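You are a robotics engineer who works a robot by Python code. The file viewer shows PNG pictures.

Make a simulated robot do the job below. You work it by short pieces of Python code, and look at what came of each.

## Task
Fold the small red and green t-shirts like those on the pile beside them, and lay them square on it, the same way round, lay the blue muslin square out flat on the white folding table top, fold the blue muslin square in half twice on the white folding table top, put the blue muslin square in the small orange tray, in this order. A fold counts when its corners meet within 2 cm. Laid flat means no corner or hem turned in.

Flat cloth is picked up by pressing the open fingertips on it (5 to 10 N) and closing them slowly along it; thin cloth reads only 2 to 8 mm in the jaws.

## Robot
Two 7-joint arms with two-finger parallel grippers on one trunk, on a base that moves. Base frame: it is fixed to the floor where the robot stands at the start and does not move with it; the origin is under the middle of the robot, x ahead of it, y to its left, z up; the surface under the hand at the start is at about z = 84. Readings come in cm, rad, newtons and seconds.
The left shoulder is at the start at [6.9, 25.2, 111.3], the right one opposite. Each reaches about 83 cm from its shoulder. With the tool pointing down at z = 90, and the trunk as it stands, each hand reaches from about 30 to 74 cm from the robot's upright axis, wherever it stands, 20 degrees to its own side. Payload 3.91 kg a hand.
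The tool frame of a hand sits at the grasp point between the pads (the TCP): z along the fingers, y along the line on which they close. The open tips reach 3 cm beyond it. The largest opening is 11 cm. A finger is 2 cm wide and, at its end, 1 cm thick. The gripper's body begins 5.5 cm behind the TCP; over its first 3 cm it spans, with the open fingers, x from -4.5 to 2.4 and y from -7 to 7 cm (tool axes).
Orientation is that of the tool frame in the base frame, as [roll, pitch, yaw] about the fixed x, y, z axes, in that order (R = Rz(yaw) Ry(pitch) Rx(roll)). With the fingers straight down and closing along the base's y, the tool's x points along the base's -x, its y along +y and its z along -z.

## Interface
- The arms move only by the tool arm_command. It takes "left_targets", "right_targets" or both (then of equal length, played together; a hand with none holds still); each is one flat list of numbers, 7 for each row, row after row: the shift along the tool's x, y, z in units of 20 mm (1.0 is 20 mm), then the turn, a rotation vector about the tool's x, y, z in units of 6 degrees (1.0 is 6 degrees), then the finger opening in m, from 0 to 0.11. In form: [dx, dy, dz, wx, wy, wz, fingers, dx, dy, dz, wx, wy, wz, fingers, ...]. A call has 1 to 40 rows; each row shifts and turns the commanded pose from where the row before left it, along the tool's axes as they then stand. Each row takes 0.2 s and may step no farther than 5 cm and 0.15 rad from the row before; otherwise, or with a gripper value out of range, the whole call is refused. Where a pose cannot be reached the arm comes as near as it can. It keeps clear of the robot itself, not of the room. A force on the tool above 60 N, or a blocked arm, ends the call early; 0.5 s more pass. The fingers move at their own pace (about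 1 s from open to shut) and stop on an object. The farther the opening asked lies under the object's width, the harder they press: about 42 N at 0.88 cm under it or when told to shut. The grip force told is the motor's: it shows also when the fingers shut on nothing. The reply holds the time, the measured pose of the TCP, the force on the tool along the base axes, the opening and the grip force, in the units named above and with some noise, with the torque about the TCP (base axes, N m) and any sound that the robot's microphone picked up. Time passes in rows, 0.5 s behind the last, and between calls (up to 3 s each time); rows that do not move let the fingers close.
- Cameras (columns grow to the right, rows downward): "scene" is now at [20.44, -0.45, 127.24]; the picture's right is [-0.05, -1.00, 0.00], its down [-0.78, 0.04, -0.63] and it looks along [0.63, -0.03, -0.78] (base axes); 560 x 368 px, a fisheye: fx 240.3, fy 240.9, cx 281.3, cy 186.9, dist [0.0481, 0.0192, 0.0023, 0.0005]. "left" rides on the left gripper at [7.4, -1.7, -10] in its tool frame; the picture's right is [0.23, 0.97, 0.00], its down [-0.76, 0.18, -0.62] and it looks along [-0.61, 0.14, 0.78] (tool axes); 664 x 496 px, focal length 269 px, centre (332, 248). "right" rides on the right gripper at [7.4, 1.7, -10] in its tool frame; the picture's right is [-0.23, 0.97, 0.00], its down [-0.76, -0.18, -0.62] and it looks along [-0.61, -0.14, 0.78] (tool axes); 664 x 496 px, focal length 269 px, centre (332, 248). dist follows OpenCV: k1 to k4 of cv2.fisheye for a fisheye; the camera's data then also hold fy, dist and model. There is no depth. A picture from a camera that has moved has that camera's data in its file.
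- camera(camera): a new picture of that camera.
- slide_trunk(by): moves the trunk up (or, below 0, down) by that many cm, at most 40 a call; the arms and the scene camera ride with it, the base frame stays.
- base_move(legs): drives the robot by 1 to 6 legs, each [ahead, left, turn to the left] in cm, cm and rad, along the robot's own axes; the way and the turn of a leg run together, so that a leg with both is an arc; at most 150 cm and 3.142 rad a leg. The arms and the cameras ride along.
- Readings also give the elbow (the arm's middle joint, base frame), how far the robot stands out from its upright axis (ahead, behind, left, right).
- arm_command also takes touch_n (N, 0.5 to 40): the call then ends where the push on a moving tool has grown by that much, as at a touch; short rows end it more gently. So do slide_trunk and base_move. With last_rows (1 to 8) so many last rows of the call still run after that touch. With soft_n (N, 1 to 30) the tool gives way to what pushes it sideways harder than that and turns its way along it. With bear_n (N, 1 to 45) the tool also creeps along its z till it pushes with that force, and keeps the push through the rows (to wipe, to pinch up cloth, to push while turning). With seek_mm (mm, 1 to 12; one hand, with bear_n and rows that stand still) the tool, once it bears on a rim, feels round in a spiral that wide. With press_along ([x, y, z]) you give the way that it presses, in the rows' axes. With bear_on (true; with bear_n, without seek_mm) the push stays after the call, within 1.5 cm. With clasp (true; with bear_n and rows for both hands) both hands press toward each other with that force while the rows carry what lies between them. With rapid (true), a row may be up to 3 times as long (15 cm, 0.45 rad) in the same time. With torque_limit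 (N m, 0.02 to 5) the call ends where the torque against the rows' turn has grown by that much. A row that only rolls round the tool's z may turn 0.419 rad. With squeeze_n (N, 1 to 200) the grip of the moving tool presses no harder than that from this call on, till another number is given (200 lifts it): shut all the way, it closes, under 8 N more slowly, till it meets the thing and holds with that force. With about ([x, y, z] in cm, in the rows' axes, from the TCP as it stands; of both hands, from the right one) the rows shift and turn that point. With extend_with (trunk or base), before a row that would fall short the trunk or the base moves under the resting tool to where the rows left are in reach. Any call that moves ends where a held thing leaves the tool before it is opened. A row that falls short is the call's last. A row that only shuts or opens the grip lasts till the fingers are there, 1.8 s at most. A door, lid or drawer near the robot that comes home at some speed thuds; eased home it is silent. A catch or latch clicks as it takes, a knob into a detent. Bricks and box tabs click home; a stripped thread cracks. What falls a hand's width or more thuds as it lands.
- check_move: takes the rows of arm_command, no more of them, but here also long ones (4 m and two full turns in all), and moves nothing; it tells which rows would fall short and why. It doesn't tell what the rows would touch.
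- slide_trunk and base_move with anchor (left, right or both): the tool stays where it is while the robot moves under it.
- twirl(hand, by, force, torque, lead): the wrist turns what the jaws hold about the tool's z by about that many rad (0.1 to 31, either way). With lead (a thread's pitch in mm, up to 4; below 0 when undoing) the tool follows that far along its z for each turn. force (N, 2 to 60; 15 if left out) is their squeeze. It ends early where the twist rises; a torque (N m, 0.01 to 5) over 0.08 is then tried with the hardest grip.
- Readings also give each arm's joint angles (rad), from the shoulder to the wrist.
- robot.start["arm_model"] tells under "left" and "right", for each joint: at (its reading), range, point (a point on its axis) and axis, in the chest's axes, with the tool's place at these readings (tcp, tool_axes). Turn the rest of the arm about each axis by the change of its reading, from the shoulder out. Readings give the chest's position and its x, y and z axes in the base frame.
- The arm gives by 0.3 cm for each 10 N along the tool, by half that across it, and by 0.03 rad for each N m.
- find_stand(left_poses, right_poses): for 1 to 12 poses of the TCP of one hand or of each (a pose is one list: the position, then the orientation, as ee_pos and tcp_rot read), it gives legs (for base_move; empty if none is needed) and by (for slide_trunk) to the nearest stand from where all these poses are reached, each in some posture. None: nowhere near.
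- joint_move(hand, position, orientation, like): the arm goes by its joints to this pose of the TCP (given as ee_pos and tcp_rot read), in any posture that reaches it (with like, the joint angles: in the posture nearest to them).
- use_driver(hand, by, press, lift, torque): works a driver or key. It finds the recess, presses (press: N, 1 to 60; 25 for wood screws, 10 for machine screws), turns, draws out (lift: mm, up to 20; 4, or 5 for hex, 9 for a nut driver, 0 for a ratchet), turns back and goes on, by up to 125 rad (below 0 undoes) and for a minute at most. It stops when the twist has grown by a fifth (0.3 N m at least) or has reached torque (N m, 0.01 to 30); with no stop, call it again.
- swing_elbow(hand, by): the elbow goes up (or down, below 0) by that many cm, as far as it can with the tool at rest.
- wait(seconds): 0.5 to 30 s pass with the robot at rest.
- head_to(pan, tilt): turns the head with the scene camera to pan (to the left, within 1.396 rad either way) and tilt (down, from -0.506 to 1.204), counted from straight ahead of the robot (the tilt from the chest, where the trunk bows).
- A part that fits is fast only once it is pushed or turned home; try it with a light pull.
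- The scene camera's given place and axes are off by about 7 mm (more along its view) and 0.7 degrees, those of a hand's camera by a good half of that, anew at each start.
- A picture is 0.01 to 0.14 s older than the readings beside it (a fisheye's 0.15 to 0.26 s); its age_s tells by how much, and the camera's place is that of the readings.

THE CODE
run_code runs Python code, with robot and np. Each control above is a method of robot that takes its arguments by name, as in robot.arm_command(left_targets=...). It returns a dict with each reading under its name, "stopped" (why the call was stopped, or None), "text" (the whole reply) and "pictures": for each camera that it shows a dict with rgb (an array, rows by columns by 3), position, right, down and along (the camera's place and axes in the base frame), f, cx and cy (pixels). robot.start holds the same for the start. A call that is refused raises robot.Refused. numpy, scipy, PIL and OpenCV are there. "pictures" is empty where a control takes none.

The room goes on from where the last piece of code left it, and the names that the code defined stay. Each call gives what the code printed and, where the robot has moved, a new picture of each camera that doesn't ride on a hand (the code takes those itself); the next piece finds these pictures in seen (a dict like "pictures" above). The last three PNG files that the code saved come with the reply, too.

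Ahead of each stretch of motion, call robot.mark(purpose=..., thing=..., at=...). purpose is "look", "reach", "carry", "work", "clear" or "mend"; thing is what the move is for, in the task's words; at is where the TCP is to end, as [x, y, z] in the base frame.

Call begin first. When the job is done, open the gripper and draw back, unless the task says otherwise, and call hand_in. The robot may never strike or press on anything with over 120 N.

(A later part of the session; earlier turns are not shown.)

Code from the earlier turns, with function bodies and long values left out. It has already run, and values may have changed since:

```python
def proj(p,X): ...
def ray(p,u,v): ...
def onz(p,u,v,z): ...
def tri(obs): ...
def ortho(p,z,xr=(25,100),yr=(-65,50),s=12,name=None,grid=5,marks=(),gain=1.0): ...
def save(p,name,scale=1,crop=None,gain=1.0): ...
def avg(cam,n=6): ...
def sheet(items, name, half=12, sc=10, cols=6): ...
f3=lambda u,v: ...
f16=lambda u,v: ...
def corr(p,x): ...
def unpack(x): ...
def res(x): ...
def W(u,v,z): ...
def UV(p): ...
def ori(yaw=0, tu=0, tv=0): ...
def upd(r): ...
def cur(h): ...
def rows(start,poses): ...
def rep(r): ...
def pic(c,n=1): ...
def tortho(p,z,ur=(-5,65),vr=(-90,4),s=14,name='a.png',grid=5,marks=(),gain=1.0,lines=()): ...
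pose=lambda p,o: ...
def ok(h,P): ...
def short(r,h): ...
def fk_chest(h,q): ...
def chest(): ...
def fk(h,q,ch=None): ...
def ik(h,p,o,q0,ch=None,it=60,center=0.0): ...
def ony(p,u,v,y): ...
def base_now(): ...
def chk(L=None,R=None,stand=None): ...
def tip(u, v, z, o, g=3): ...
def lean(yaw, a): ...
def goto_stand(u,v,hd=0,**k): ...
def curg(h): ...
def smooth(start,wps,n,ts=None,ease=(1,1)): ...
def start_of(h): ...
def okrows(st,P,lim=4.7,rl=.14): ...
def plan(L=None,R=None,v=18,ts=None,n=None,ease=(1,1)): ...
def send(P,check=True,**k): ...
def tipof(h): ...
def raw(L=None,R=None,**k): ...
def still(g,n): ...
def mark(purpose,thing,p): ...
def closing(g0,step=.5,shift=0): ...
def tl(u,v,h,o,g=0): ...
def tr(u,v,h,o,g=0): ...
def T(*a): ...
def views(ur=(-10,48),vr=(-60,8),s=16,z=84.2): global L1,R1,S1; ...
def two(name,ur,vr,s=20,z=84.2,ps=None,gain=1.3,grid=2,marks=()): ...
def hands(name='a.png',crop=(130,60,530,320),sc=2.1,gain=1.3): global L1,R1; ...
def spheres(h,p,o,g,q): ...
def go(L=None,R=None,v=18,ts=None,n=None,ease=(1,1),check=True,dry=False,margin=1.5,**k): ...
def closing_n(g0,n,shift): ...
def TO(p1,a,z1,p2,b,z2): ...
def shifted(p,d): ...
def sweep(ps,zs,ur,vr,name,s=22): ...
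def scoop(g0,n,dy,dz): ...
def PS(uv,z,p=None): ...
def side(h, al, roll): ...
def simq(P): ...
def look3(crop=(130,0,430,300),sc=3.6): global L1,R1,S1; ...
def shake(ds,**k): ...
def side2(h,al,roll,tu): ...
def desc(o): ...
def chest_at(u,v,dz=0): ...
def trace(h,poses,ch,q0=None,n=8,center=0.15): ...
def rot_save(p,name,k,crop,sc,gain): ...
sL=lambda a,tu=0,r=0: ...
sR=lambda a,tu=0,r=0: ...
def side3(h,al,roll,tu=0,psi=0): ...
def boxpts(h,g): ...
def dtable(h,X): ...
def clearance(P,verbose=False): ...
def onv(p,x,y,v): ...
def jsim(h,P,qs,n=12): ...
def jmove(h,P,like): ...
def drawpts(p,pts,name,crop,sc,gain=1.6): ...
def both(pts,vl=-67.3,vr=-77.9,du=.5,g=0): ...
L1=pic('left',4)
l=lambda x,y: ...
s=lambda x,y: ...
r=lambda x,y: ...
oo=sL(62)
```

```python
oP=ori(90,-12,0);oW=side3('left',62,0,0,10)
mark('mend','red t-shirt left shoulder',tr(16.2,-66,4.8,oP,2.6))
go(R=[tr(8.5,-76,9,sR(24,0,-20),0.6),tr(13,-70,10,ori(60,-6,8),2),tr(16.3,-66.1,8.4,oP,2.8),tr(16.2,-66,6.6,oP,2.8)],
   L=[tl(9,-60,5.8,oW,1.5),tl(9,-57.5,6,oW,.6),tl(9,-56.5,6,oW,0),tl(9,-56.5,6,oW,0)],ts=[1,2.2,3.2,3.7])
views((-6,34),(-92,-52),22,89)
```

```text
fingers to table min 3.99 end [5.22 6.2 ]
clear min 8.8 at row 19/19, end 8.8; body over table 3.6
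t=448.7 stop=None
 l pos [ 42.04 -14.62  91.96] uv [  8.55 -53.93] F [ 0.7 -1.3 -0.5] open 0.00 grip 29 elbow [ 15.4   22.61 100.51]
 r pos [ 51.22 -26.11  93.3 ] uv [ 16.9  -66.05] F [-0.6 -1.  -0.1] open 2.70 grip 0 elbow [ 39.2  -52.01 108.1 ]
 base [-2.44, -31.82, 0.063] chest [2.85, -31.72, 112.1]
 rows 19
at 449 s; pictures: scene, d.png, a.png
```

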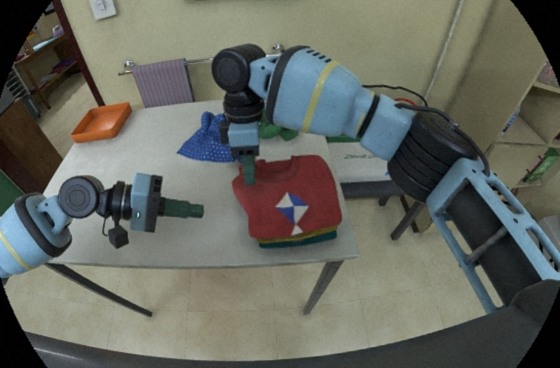

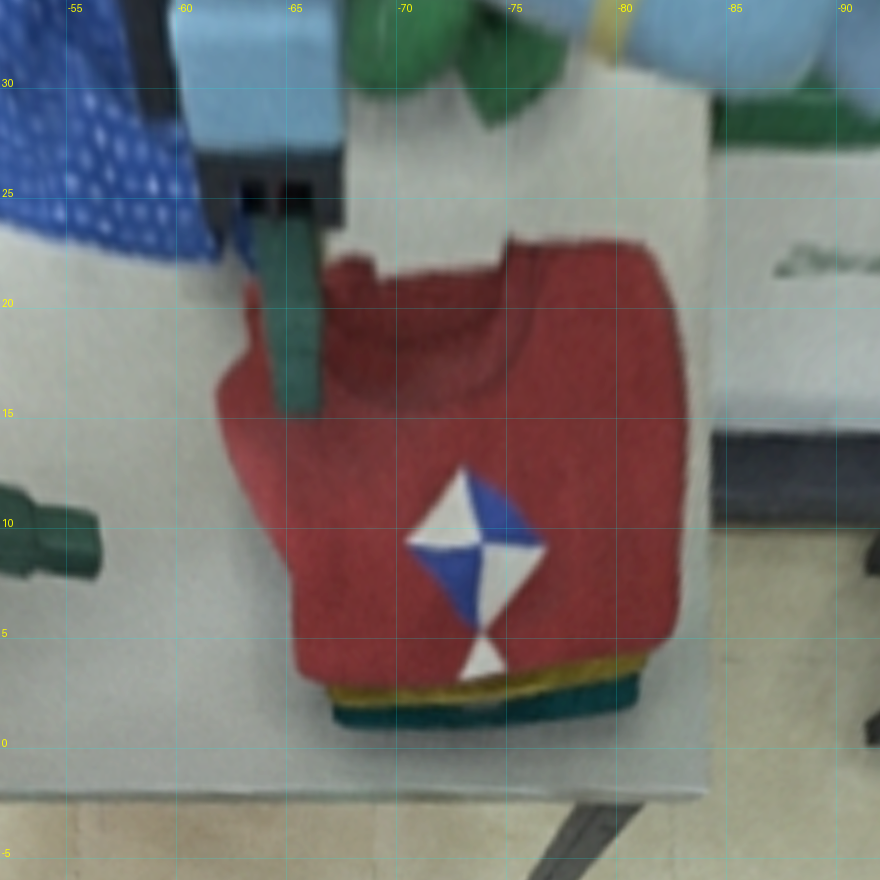

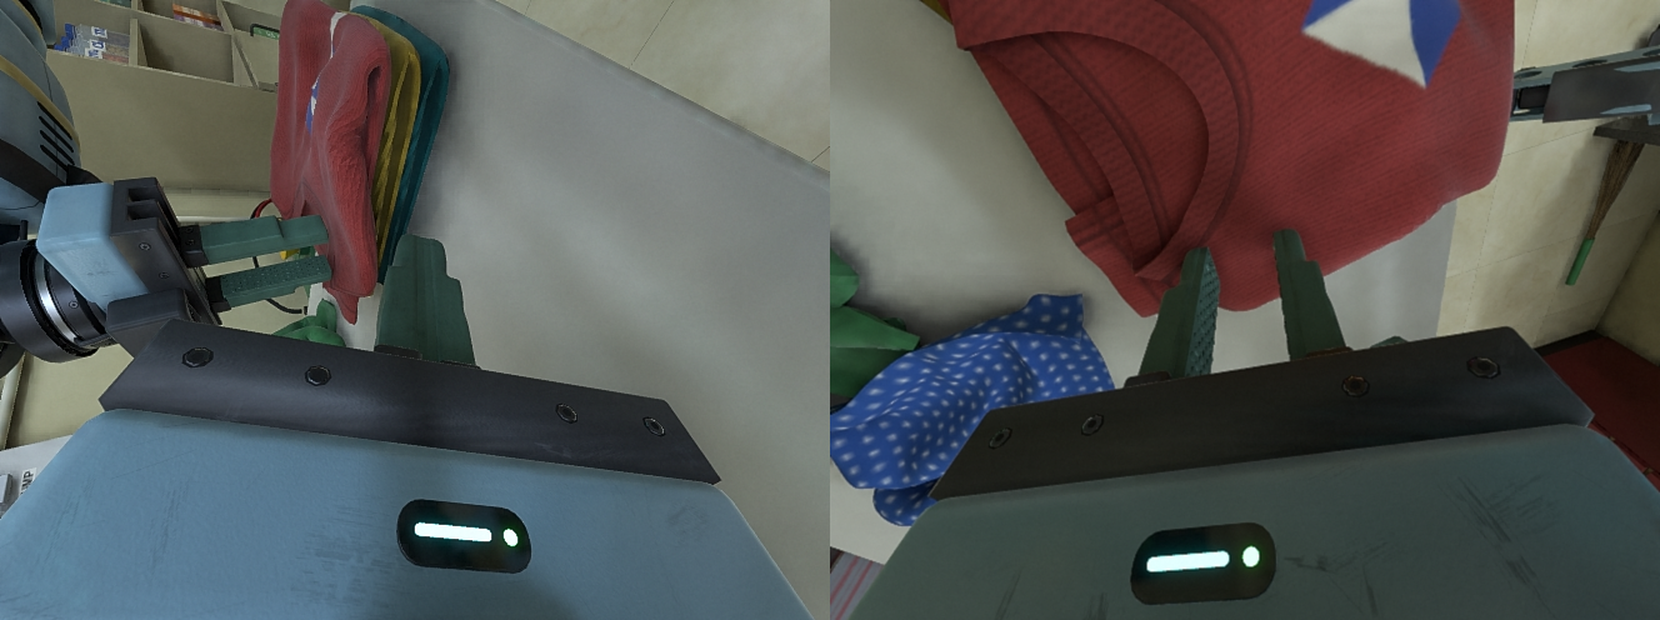

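```python
raw(R=still(2.8,8)+closing_n(2.8,6,0.7),bear_n=5)
b=tipof('right')
oP2=ori(90,-26,0)
go(R=[tr(b[0],b[1]-.3,7.5,ori(90,-18,0)),tr(b[0]-.8,b[1]-1.2,10.5,oP2)],L=[tl(9.3,-58,6,oW,0),tl(9.8,-61.5,5.9,oW,0)],ts=[1,2],n=7)
views((-6,34),(-92,-52),22,89)
rot_save(L1,'b.png',-90,(200,40,450,300),5,1.5)
```

```text
t=452.1 stop=None
 l pos [ 42.04 -14.61  91.96] uv [  8.55 -53.92] F [ 0.9 -1.2 -0.3] open 0.00 grip 29 elbow [ 15.4   22.61 100.51]
 r pos [ 49.9  -26.22  91.6 ] uv [ 15.57 -66.06] F [ 0.5 -0.5  4. ] open 0.07 grip 42 elbow [ 39.2  -52.88 106.7 ]
 base [-2.44, -31.82, 0.063] chest [2.84, -31.71, 112.1]
 tips [  9.01 -56.53  90.54] [ 14.96 -66.06  88.66]
fingers to table min 5.08 end [ 5.12 10.16]
clear min 6.0 at row 7/7, end 6.0; body over table 3.8
t=454.1 stop=None
 l pos [ 43.2  -19.52  91.74] uv [  9.36 -58.9 ] F [ 0.9 -1.1 -0.3] open 0.00 grip 30 elbow [18.99 20.1  98.9 ]
 r pos [ 49.85 -27.41  96.93] uv [ 15.44 -67.25] F [-0.2 -0.7 -0.3] open 0.07 grip 41 elbow [ 39.2  -51.01 111.61]
 base [-2.44, -31.82, 0.063] chest [2.84, -31.72, 112.14]
 rows 7
at 455 s; pictures: scene, d.png, a.png, b.png
```

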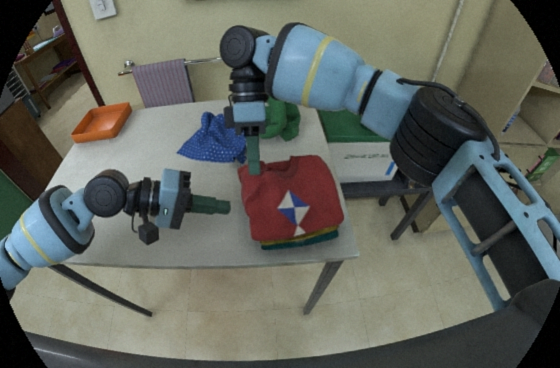

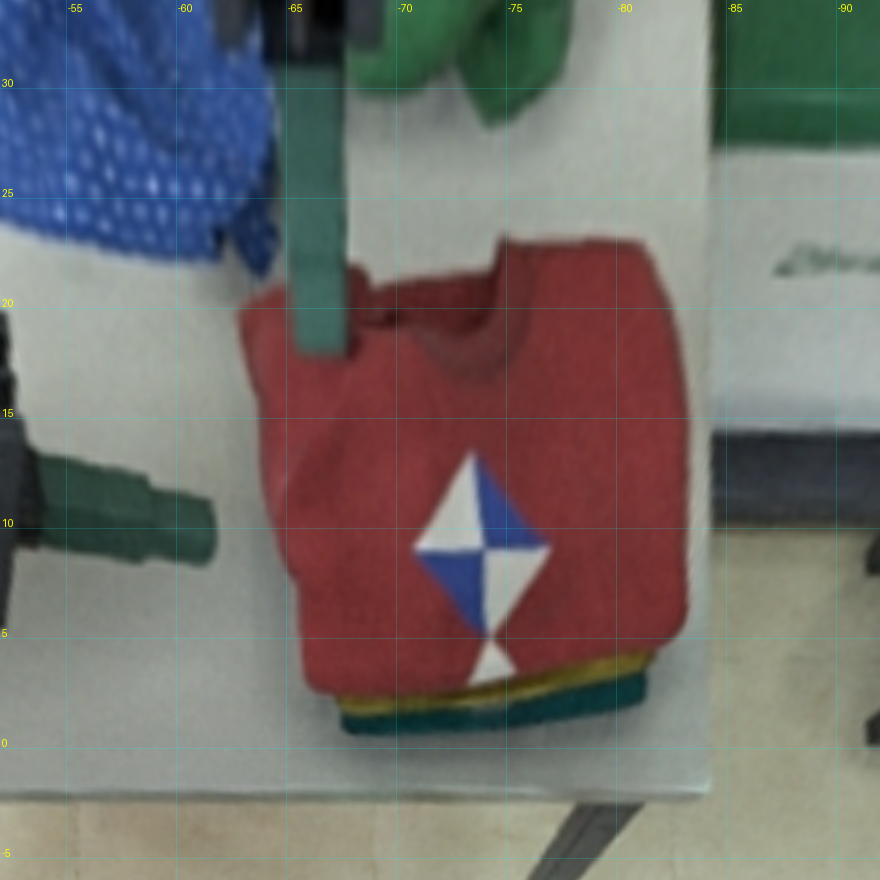

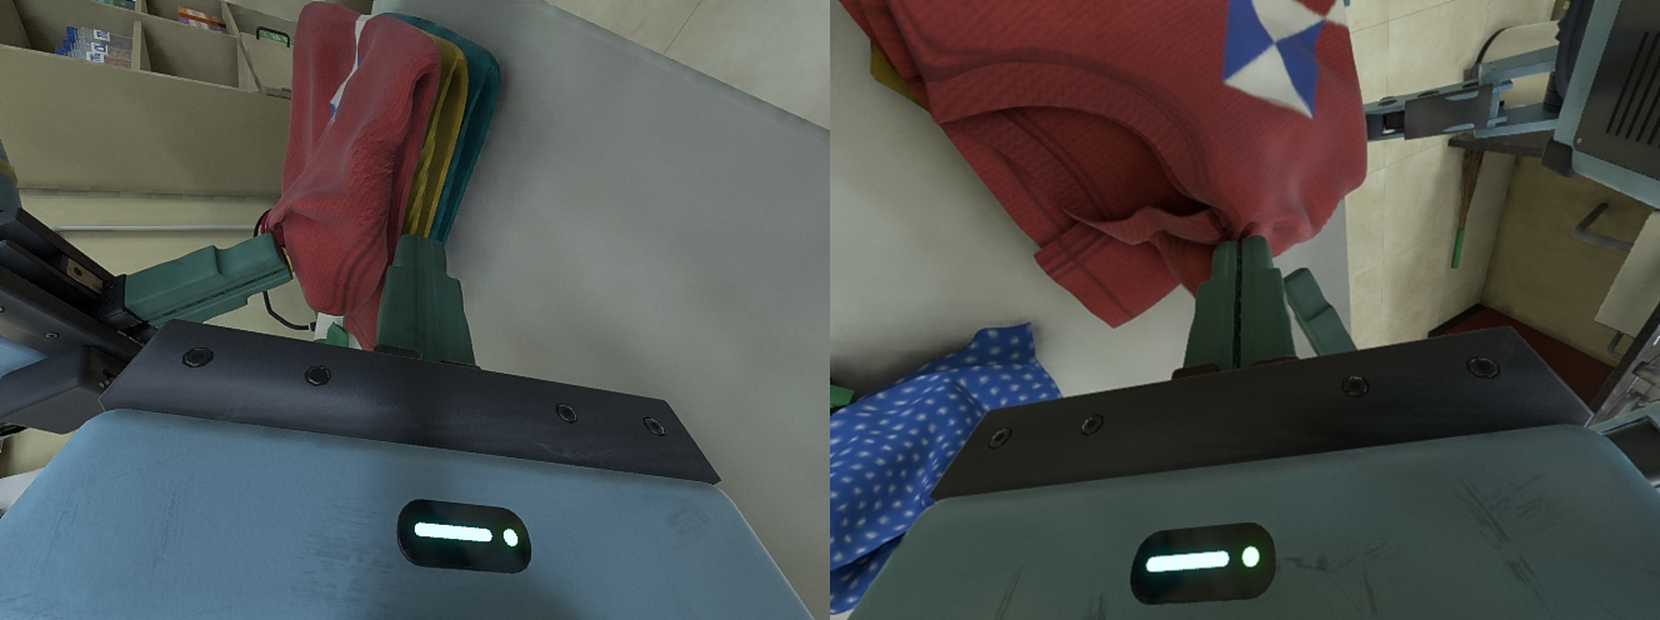

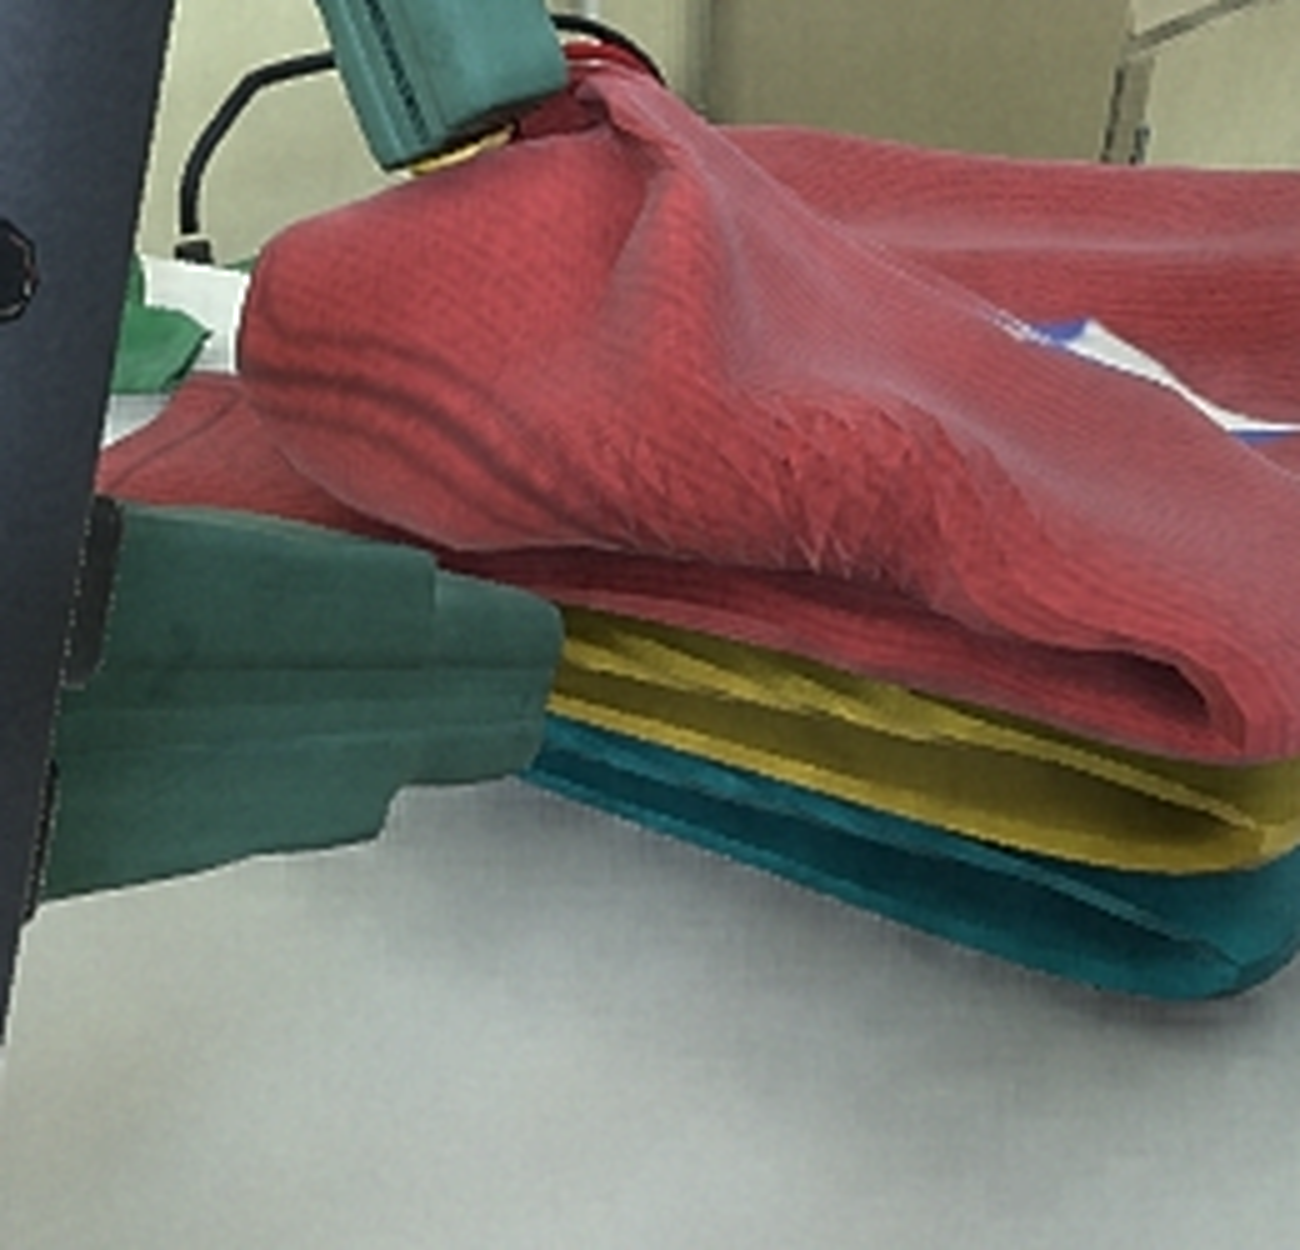

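```python
l=lambda x,y:(L1,200+y/5,300-x/5)
for q in[(1200,720),(1100,648),(1100,700),(1100,735),(950,618),(950,650),(950,690),(820,570),(820,610),(820,655)]:
    print(q,[onv(*l(*q),v)-[0,0,.7] for v in(-65.3,-66)])
```

```text
(1200, 720) [array([  3.9 , -65.3 ,   5.69]), array([  4.06, -66.  ,   5.27])]
(1100, 648) [array([  4.88, -65.3 ,   6.15]), array([  5.09, -66.  ,   5.75])]
(1100, 700) [array([  4.78, -65.3 ,   5.57]), array([  4.99, -66.  ,   5.14])]
(1100, 735) [array([  4.71, -65.3 ,   5.17]), array([  4.91, -66.  ,   4.73])]
(950, 618) [array([  6.35, -65.3 ,   6.  ]), array([  6.65, -66.  ,   5.59])]
(950, 650) [array([  6.3 , -65.3 ,   5.62]), array([  6.59, -66.  ,   5.19])]
(950, 690) [array([  6.24, -65.3 ,   5.13]), array([  6.52, -66.  ,   4.68])]
(820, 570) [array([  7.87, -65.3 ,   6.13]), array([  8.24, -66.  ,   5.73])]
(820, 610) [array([  7.83, -65.3 ,   5.62]), array([  8.2 , -66.  ,   5.19])]
(820, 655) [array([  7.77, -65.3 ,   5.02]), array([  8.14, -66.  ,   4.57])]
at 455 s; pictures: none, as the robot has not moved
```

```python
oI=side3('left',68,0,0,10)
go(L=[tl(8,-63.5,8.0,oI,4.5),tl(8,-65.6,7.8,oI,4.5),tl(8.2,-68.3,7.4,oI,4.5),tl(8.2,-68.4,6.7,oI,4.5)],ts=[1.6,2.3,3.3,3.9],n=10)
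views((-6,34),(-92,-52),22,89)
rot_save(L1,'b.png',-90,(200,40,450,300),5,1.5)
```

```text
fingers to table min 3.79 end [3.79]
clear min 3.2 at row 7/10, end 3.4; body over table 3.5
t=460.5 stop=None
 l pos [ 41.98 -26.3   92.89] uv [  7.66 -65.58] F [ 0.1  1.4 11. ] open 4.42 grip 0 elbow [21.91 17.2  97.08]
 r pos [ 49.8  -27.35  96.92] uv [ 15.39 -67.18] F [-0.2 -1.5  0. ] open 0.07 grip 43 elbow [ 39.2  -51.01 111.61]
 base [-2.44, -31.82, 0.063] chest [2.76, -31.71, 112.17]
 rows 10
at 461 s; pictures: scene, d.png, a.png, b.png
```

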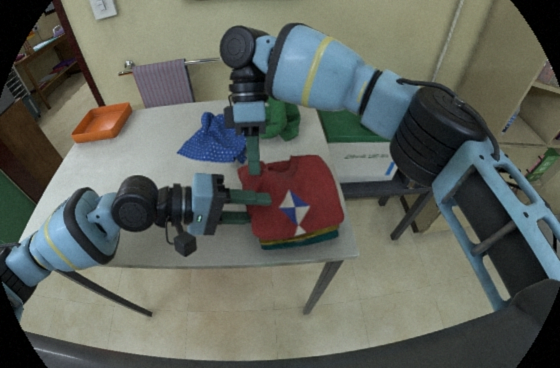

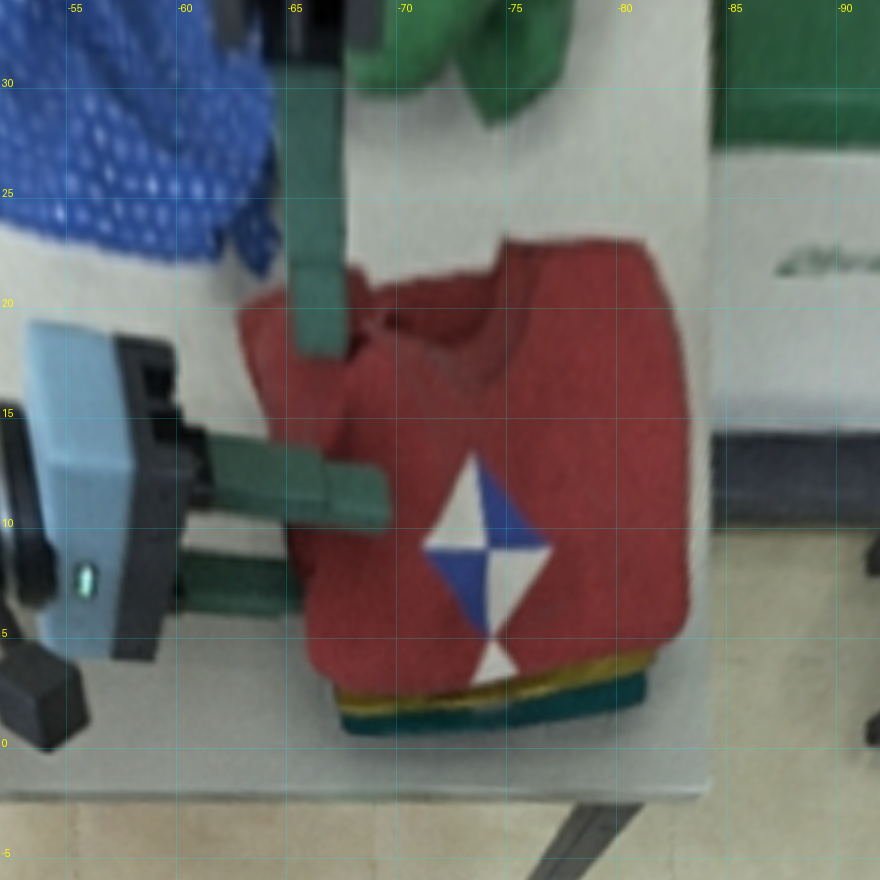

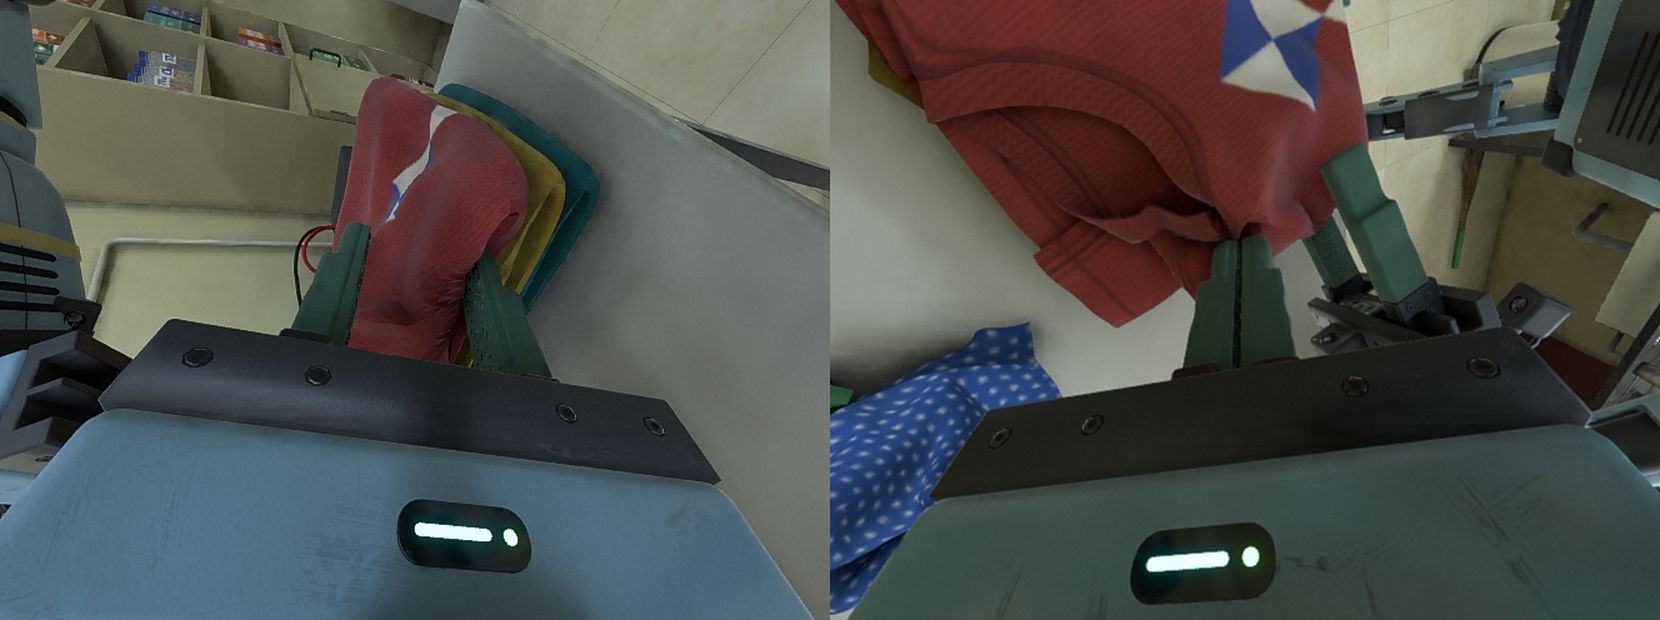

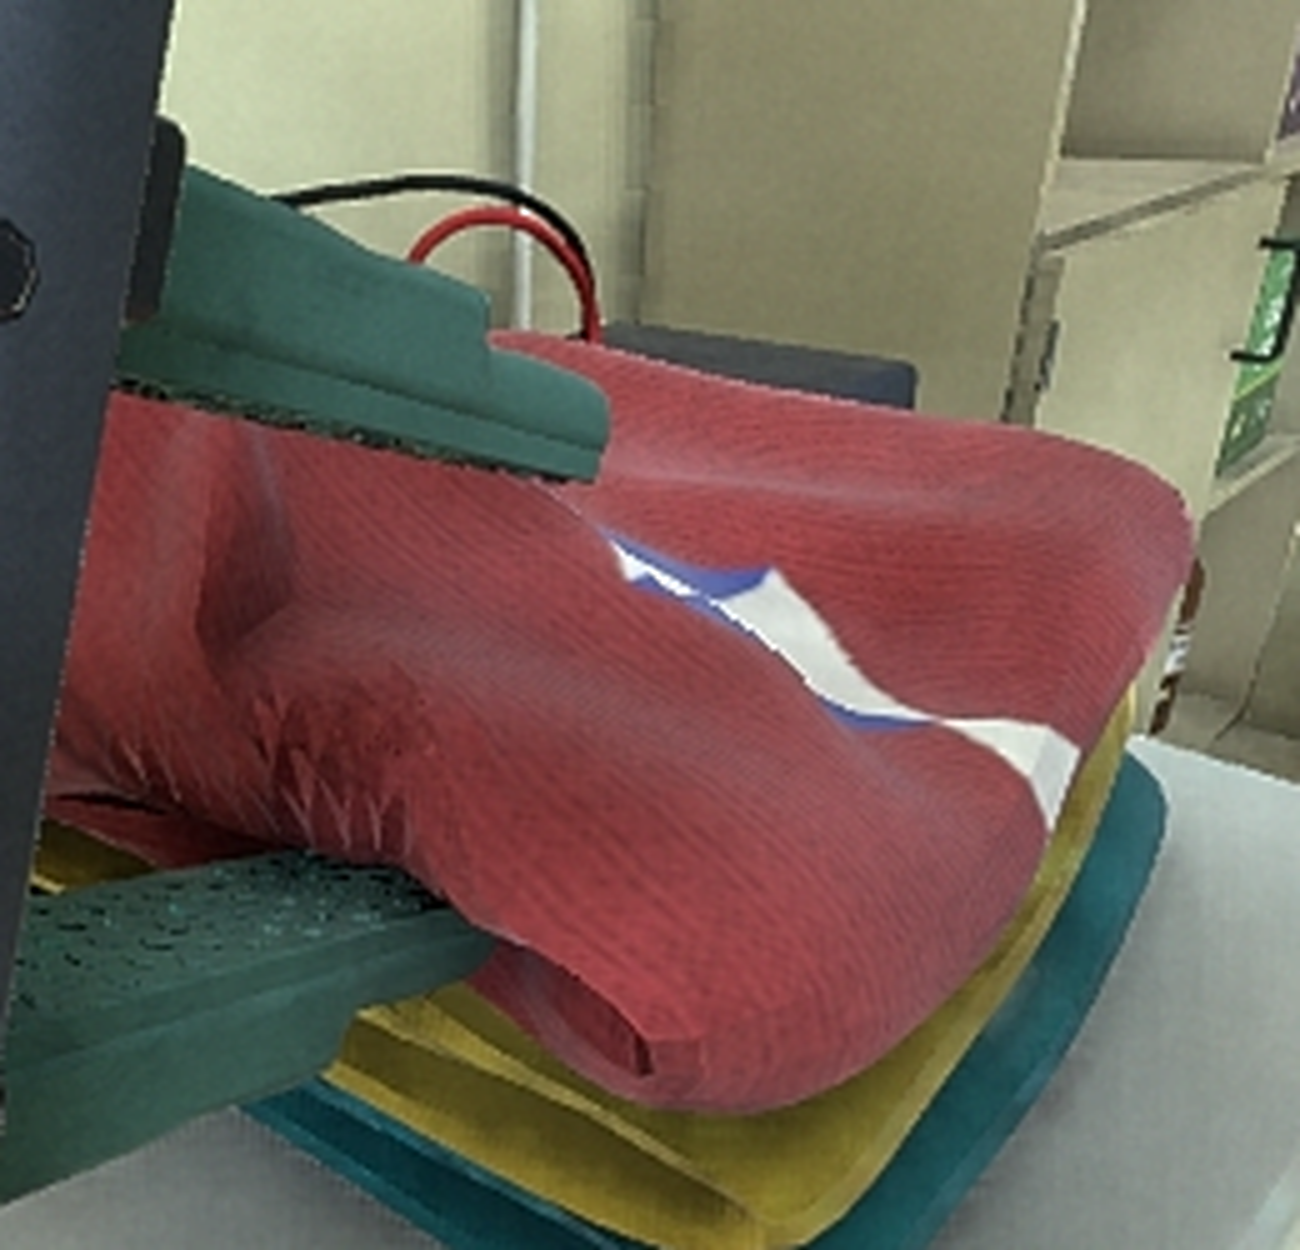

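```python
go(R=[tr(16.3,-70,11.3,oP2),tr(18,-69.8,8,oP2),tr(18.7,-67,6.3,oP2)],L=[tl(8.2,-68.4,7.1,oI,4.5)]*3,ts=[1.2,2.2,3.3],n=11)
views((-6,34),(-92,-52),22,89)
rot_save(L1,'b.png',-90,(200,40,450,300),5,1.5)
```

```text
fingers to table min 4.19 end [4.19 5.96]
clear min 3.5 at row 1/11, end 5.9; body over table 3.9
NOT SENT: right hand would fall short: row 11 (row 11: the arm would meet the robot's body; short by 0.4 cm and 0.0 rad; the last pose is in reach with the trunk moved by -5.0 cm; with extend_with the robot looks for a place from which the rows are in reach)
Traceback (most recent call last):
  File "code152", line 1, in <module>
    go(R=[tr(16.3,-70,11.3,oP2),tr(18,-69.8,8,oP2),tr(18.7,-67,6.3,oP2)],L=[tl(8.2,-68.4,7.1,oI,4.5)]*3,ts=[1.2,2.2,3.3],n=11)
    ~~^^^^^^^^^^^^^^^^^^^^^^^^^^^^^^^^^^^^^^^^^^^^^^^^^^^^^^^^^^^^^^^^^^^^^^^^^^^^^^^^^^^^^^^^^^^^^^^^^^^^^^^^^^^^^^^^^^^^^^^^
Exception: reach
at 465 s; pictures: scene
```

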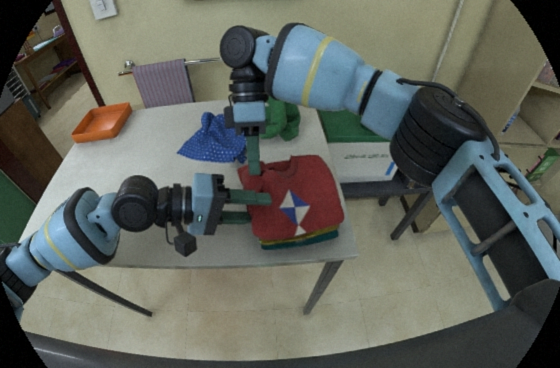

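```python
go(R=[tr(16.3,-70,11.3,ori(90,-24,5)),tr(18,-69.8,8,ori(90,-22,9)),tr(18.7,-67,6.3,ori(90,-20,12))],L=[tl(8.2,-68.4,7.1,oI,4.5)]*3,ts=[1.2,2.2,3.3],n=11)
views((-6,34),(-92,-52),22,89)
rot_save(L1,'b.png',-90,(200,40,450,300),5,1.5)
```

```text
fingers to table min 4.19 end [4.19 5.86]
clear min 3.5 at row 1/11, end 6.2; body over table 3.9
t=470.3 stop=None
 l pos [ 41.99 -26.38  92.9 ] uv [  7.67 -65.66] F [ 0.4  2.1 12.7] open 4.40 grip 0 elbow [21.88 17.11 96.99]
 r pos [ 54.09 -27.5   92.79] uv [ 19.66 -67.64] F [-0.5 -1.3  0. ] open 0.07 grip 42 elbow [ 39.42 -52.91 109.38]
 base [-2.44, -31.82, 0.063] chest [2.74, -31.72, 112.2]
 rows 11
at 470 s; pictures: scene, d.png, a.png, b.png
```

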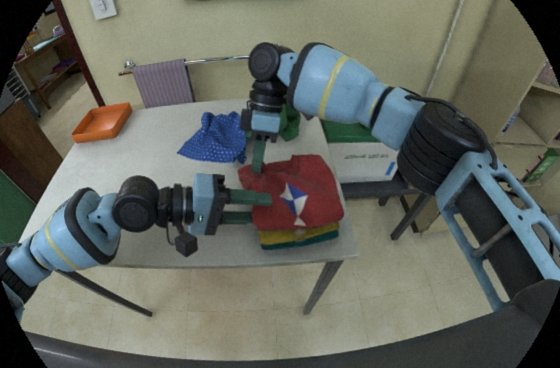

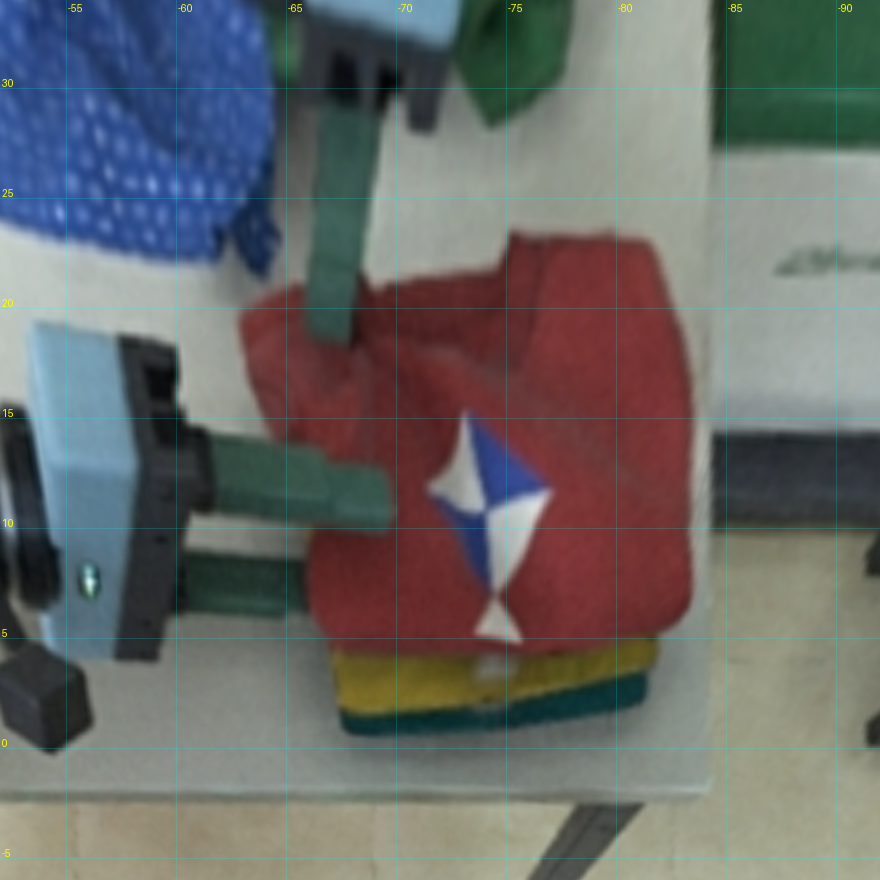

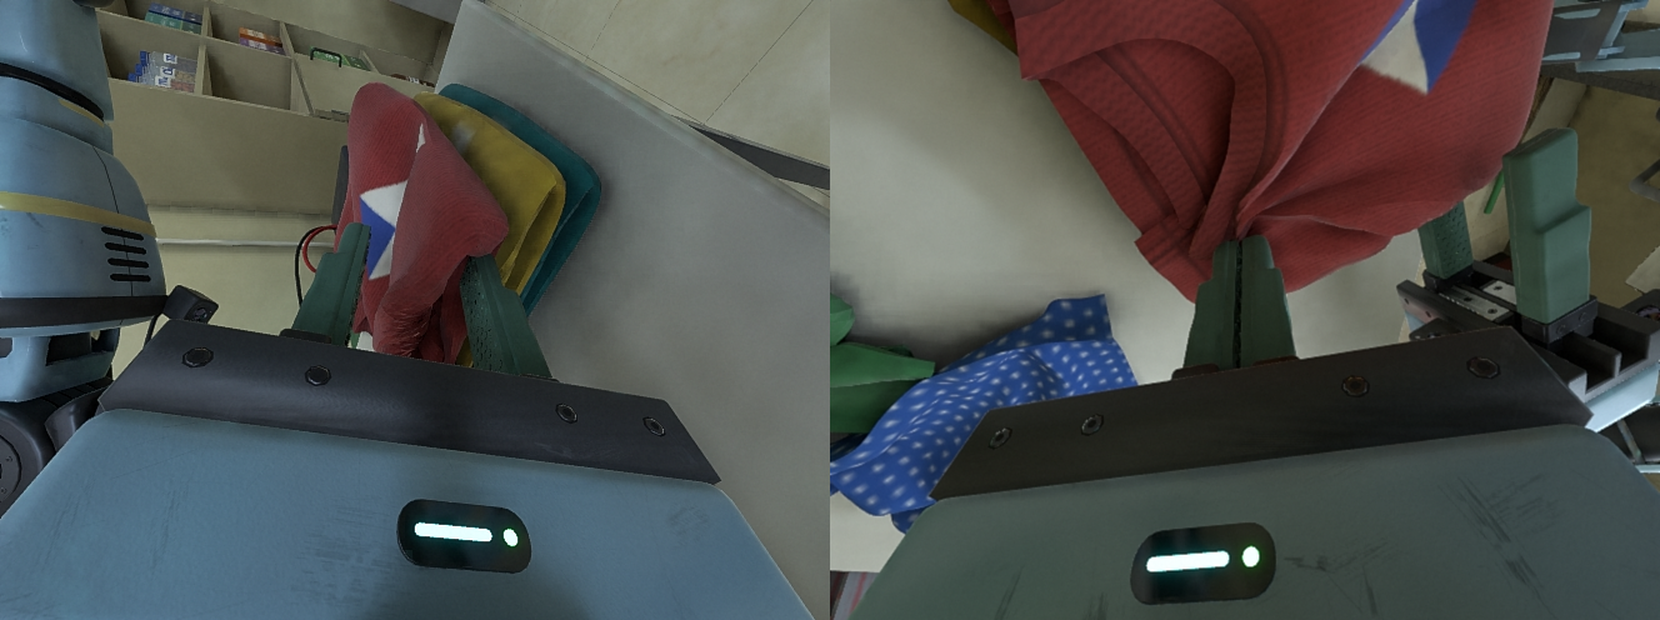

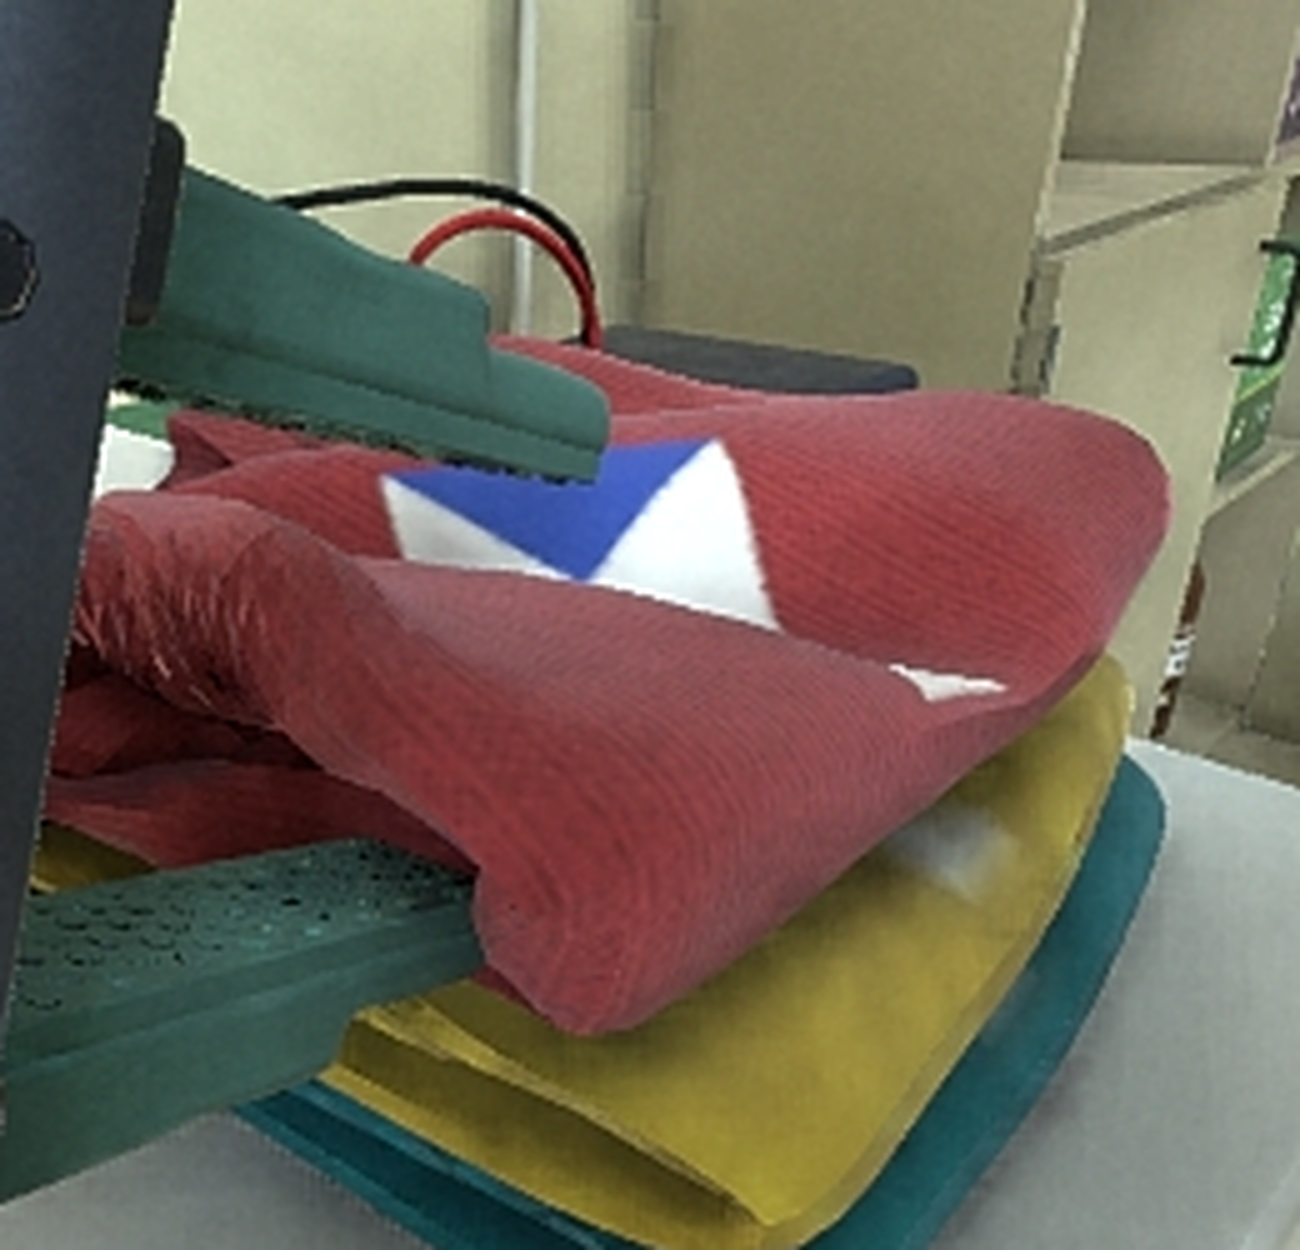

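```python
oq=ori(90,-14,12)
go(R=[tr(18.9,-66.8,5.7,oq,0),tr(20.2,-66.7,5.7,oq,2.4),tr(21.2,-66.7,5.8,oq,2.6),tr(21,-68.5,10,oq,2.6),tr(17,-76,13,ori(70,-5,18),2)],
   L=[tl(8.2,-68.4,7.3,oI,4.5),tl(8.2,-68.4,7.3,oI,4.5),tl(8.2,-68.4,7.3,oI,4.5),tl(8.2,-67.6,8.2,oI,4.5),tl(9,-61.5,9,oI,4.5)],ts=[.6,1.9,2.5,3.3,4.6],n=14)
views((-6,34),(-92,-52),22,89)
rot_save(L1,'b.png',-90,(200,40,450,300),5,1.5)
```

```text
fingers to table min 4.38 end [ 6.09 12.47]
clear min 5.1 at row 3/14, end 13.0; body over table 4.0
t=473.6 stop=None
 l pos [ 42.44 -19.53  94.03] uv [  8.6  -58.86] F [ 0.8 -0.9 -0.4] open 4.55 grip 0 elbow [18.11 20.7  98.9 ]
 r pos [ 52.37 -36.92  99.59] uv [ 17.27 -76.91] F [-0.1 -1.  -0.3] open 2.08 grip 0 elbow [ 37.61 -68.21 112.92]
 base [-2.44, -31.82, 0.063] chest [2.85, -31.72, 112.01]
 rows 14
at 474 s; pictures: scene, d.png, a.png, b.png
```

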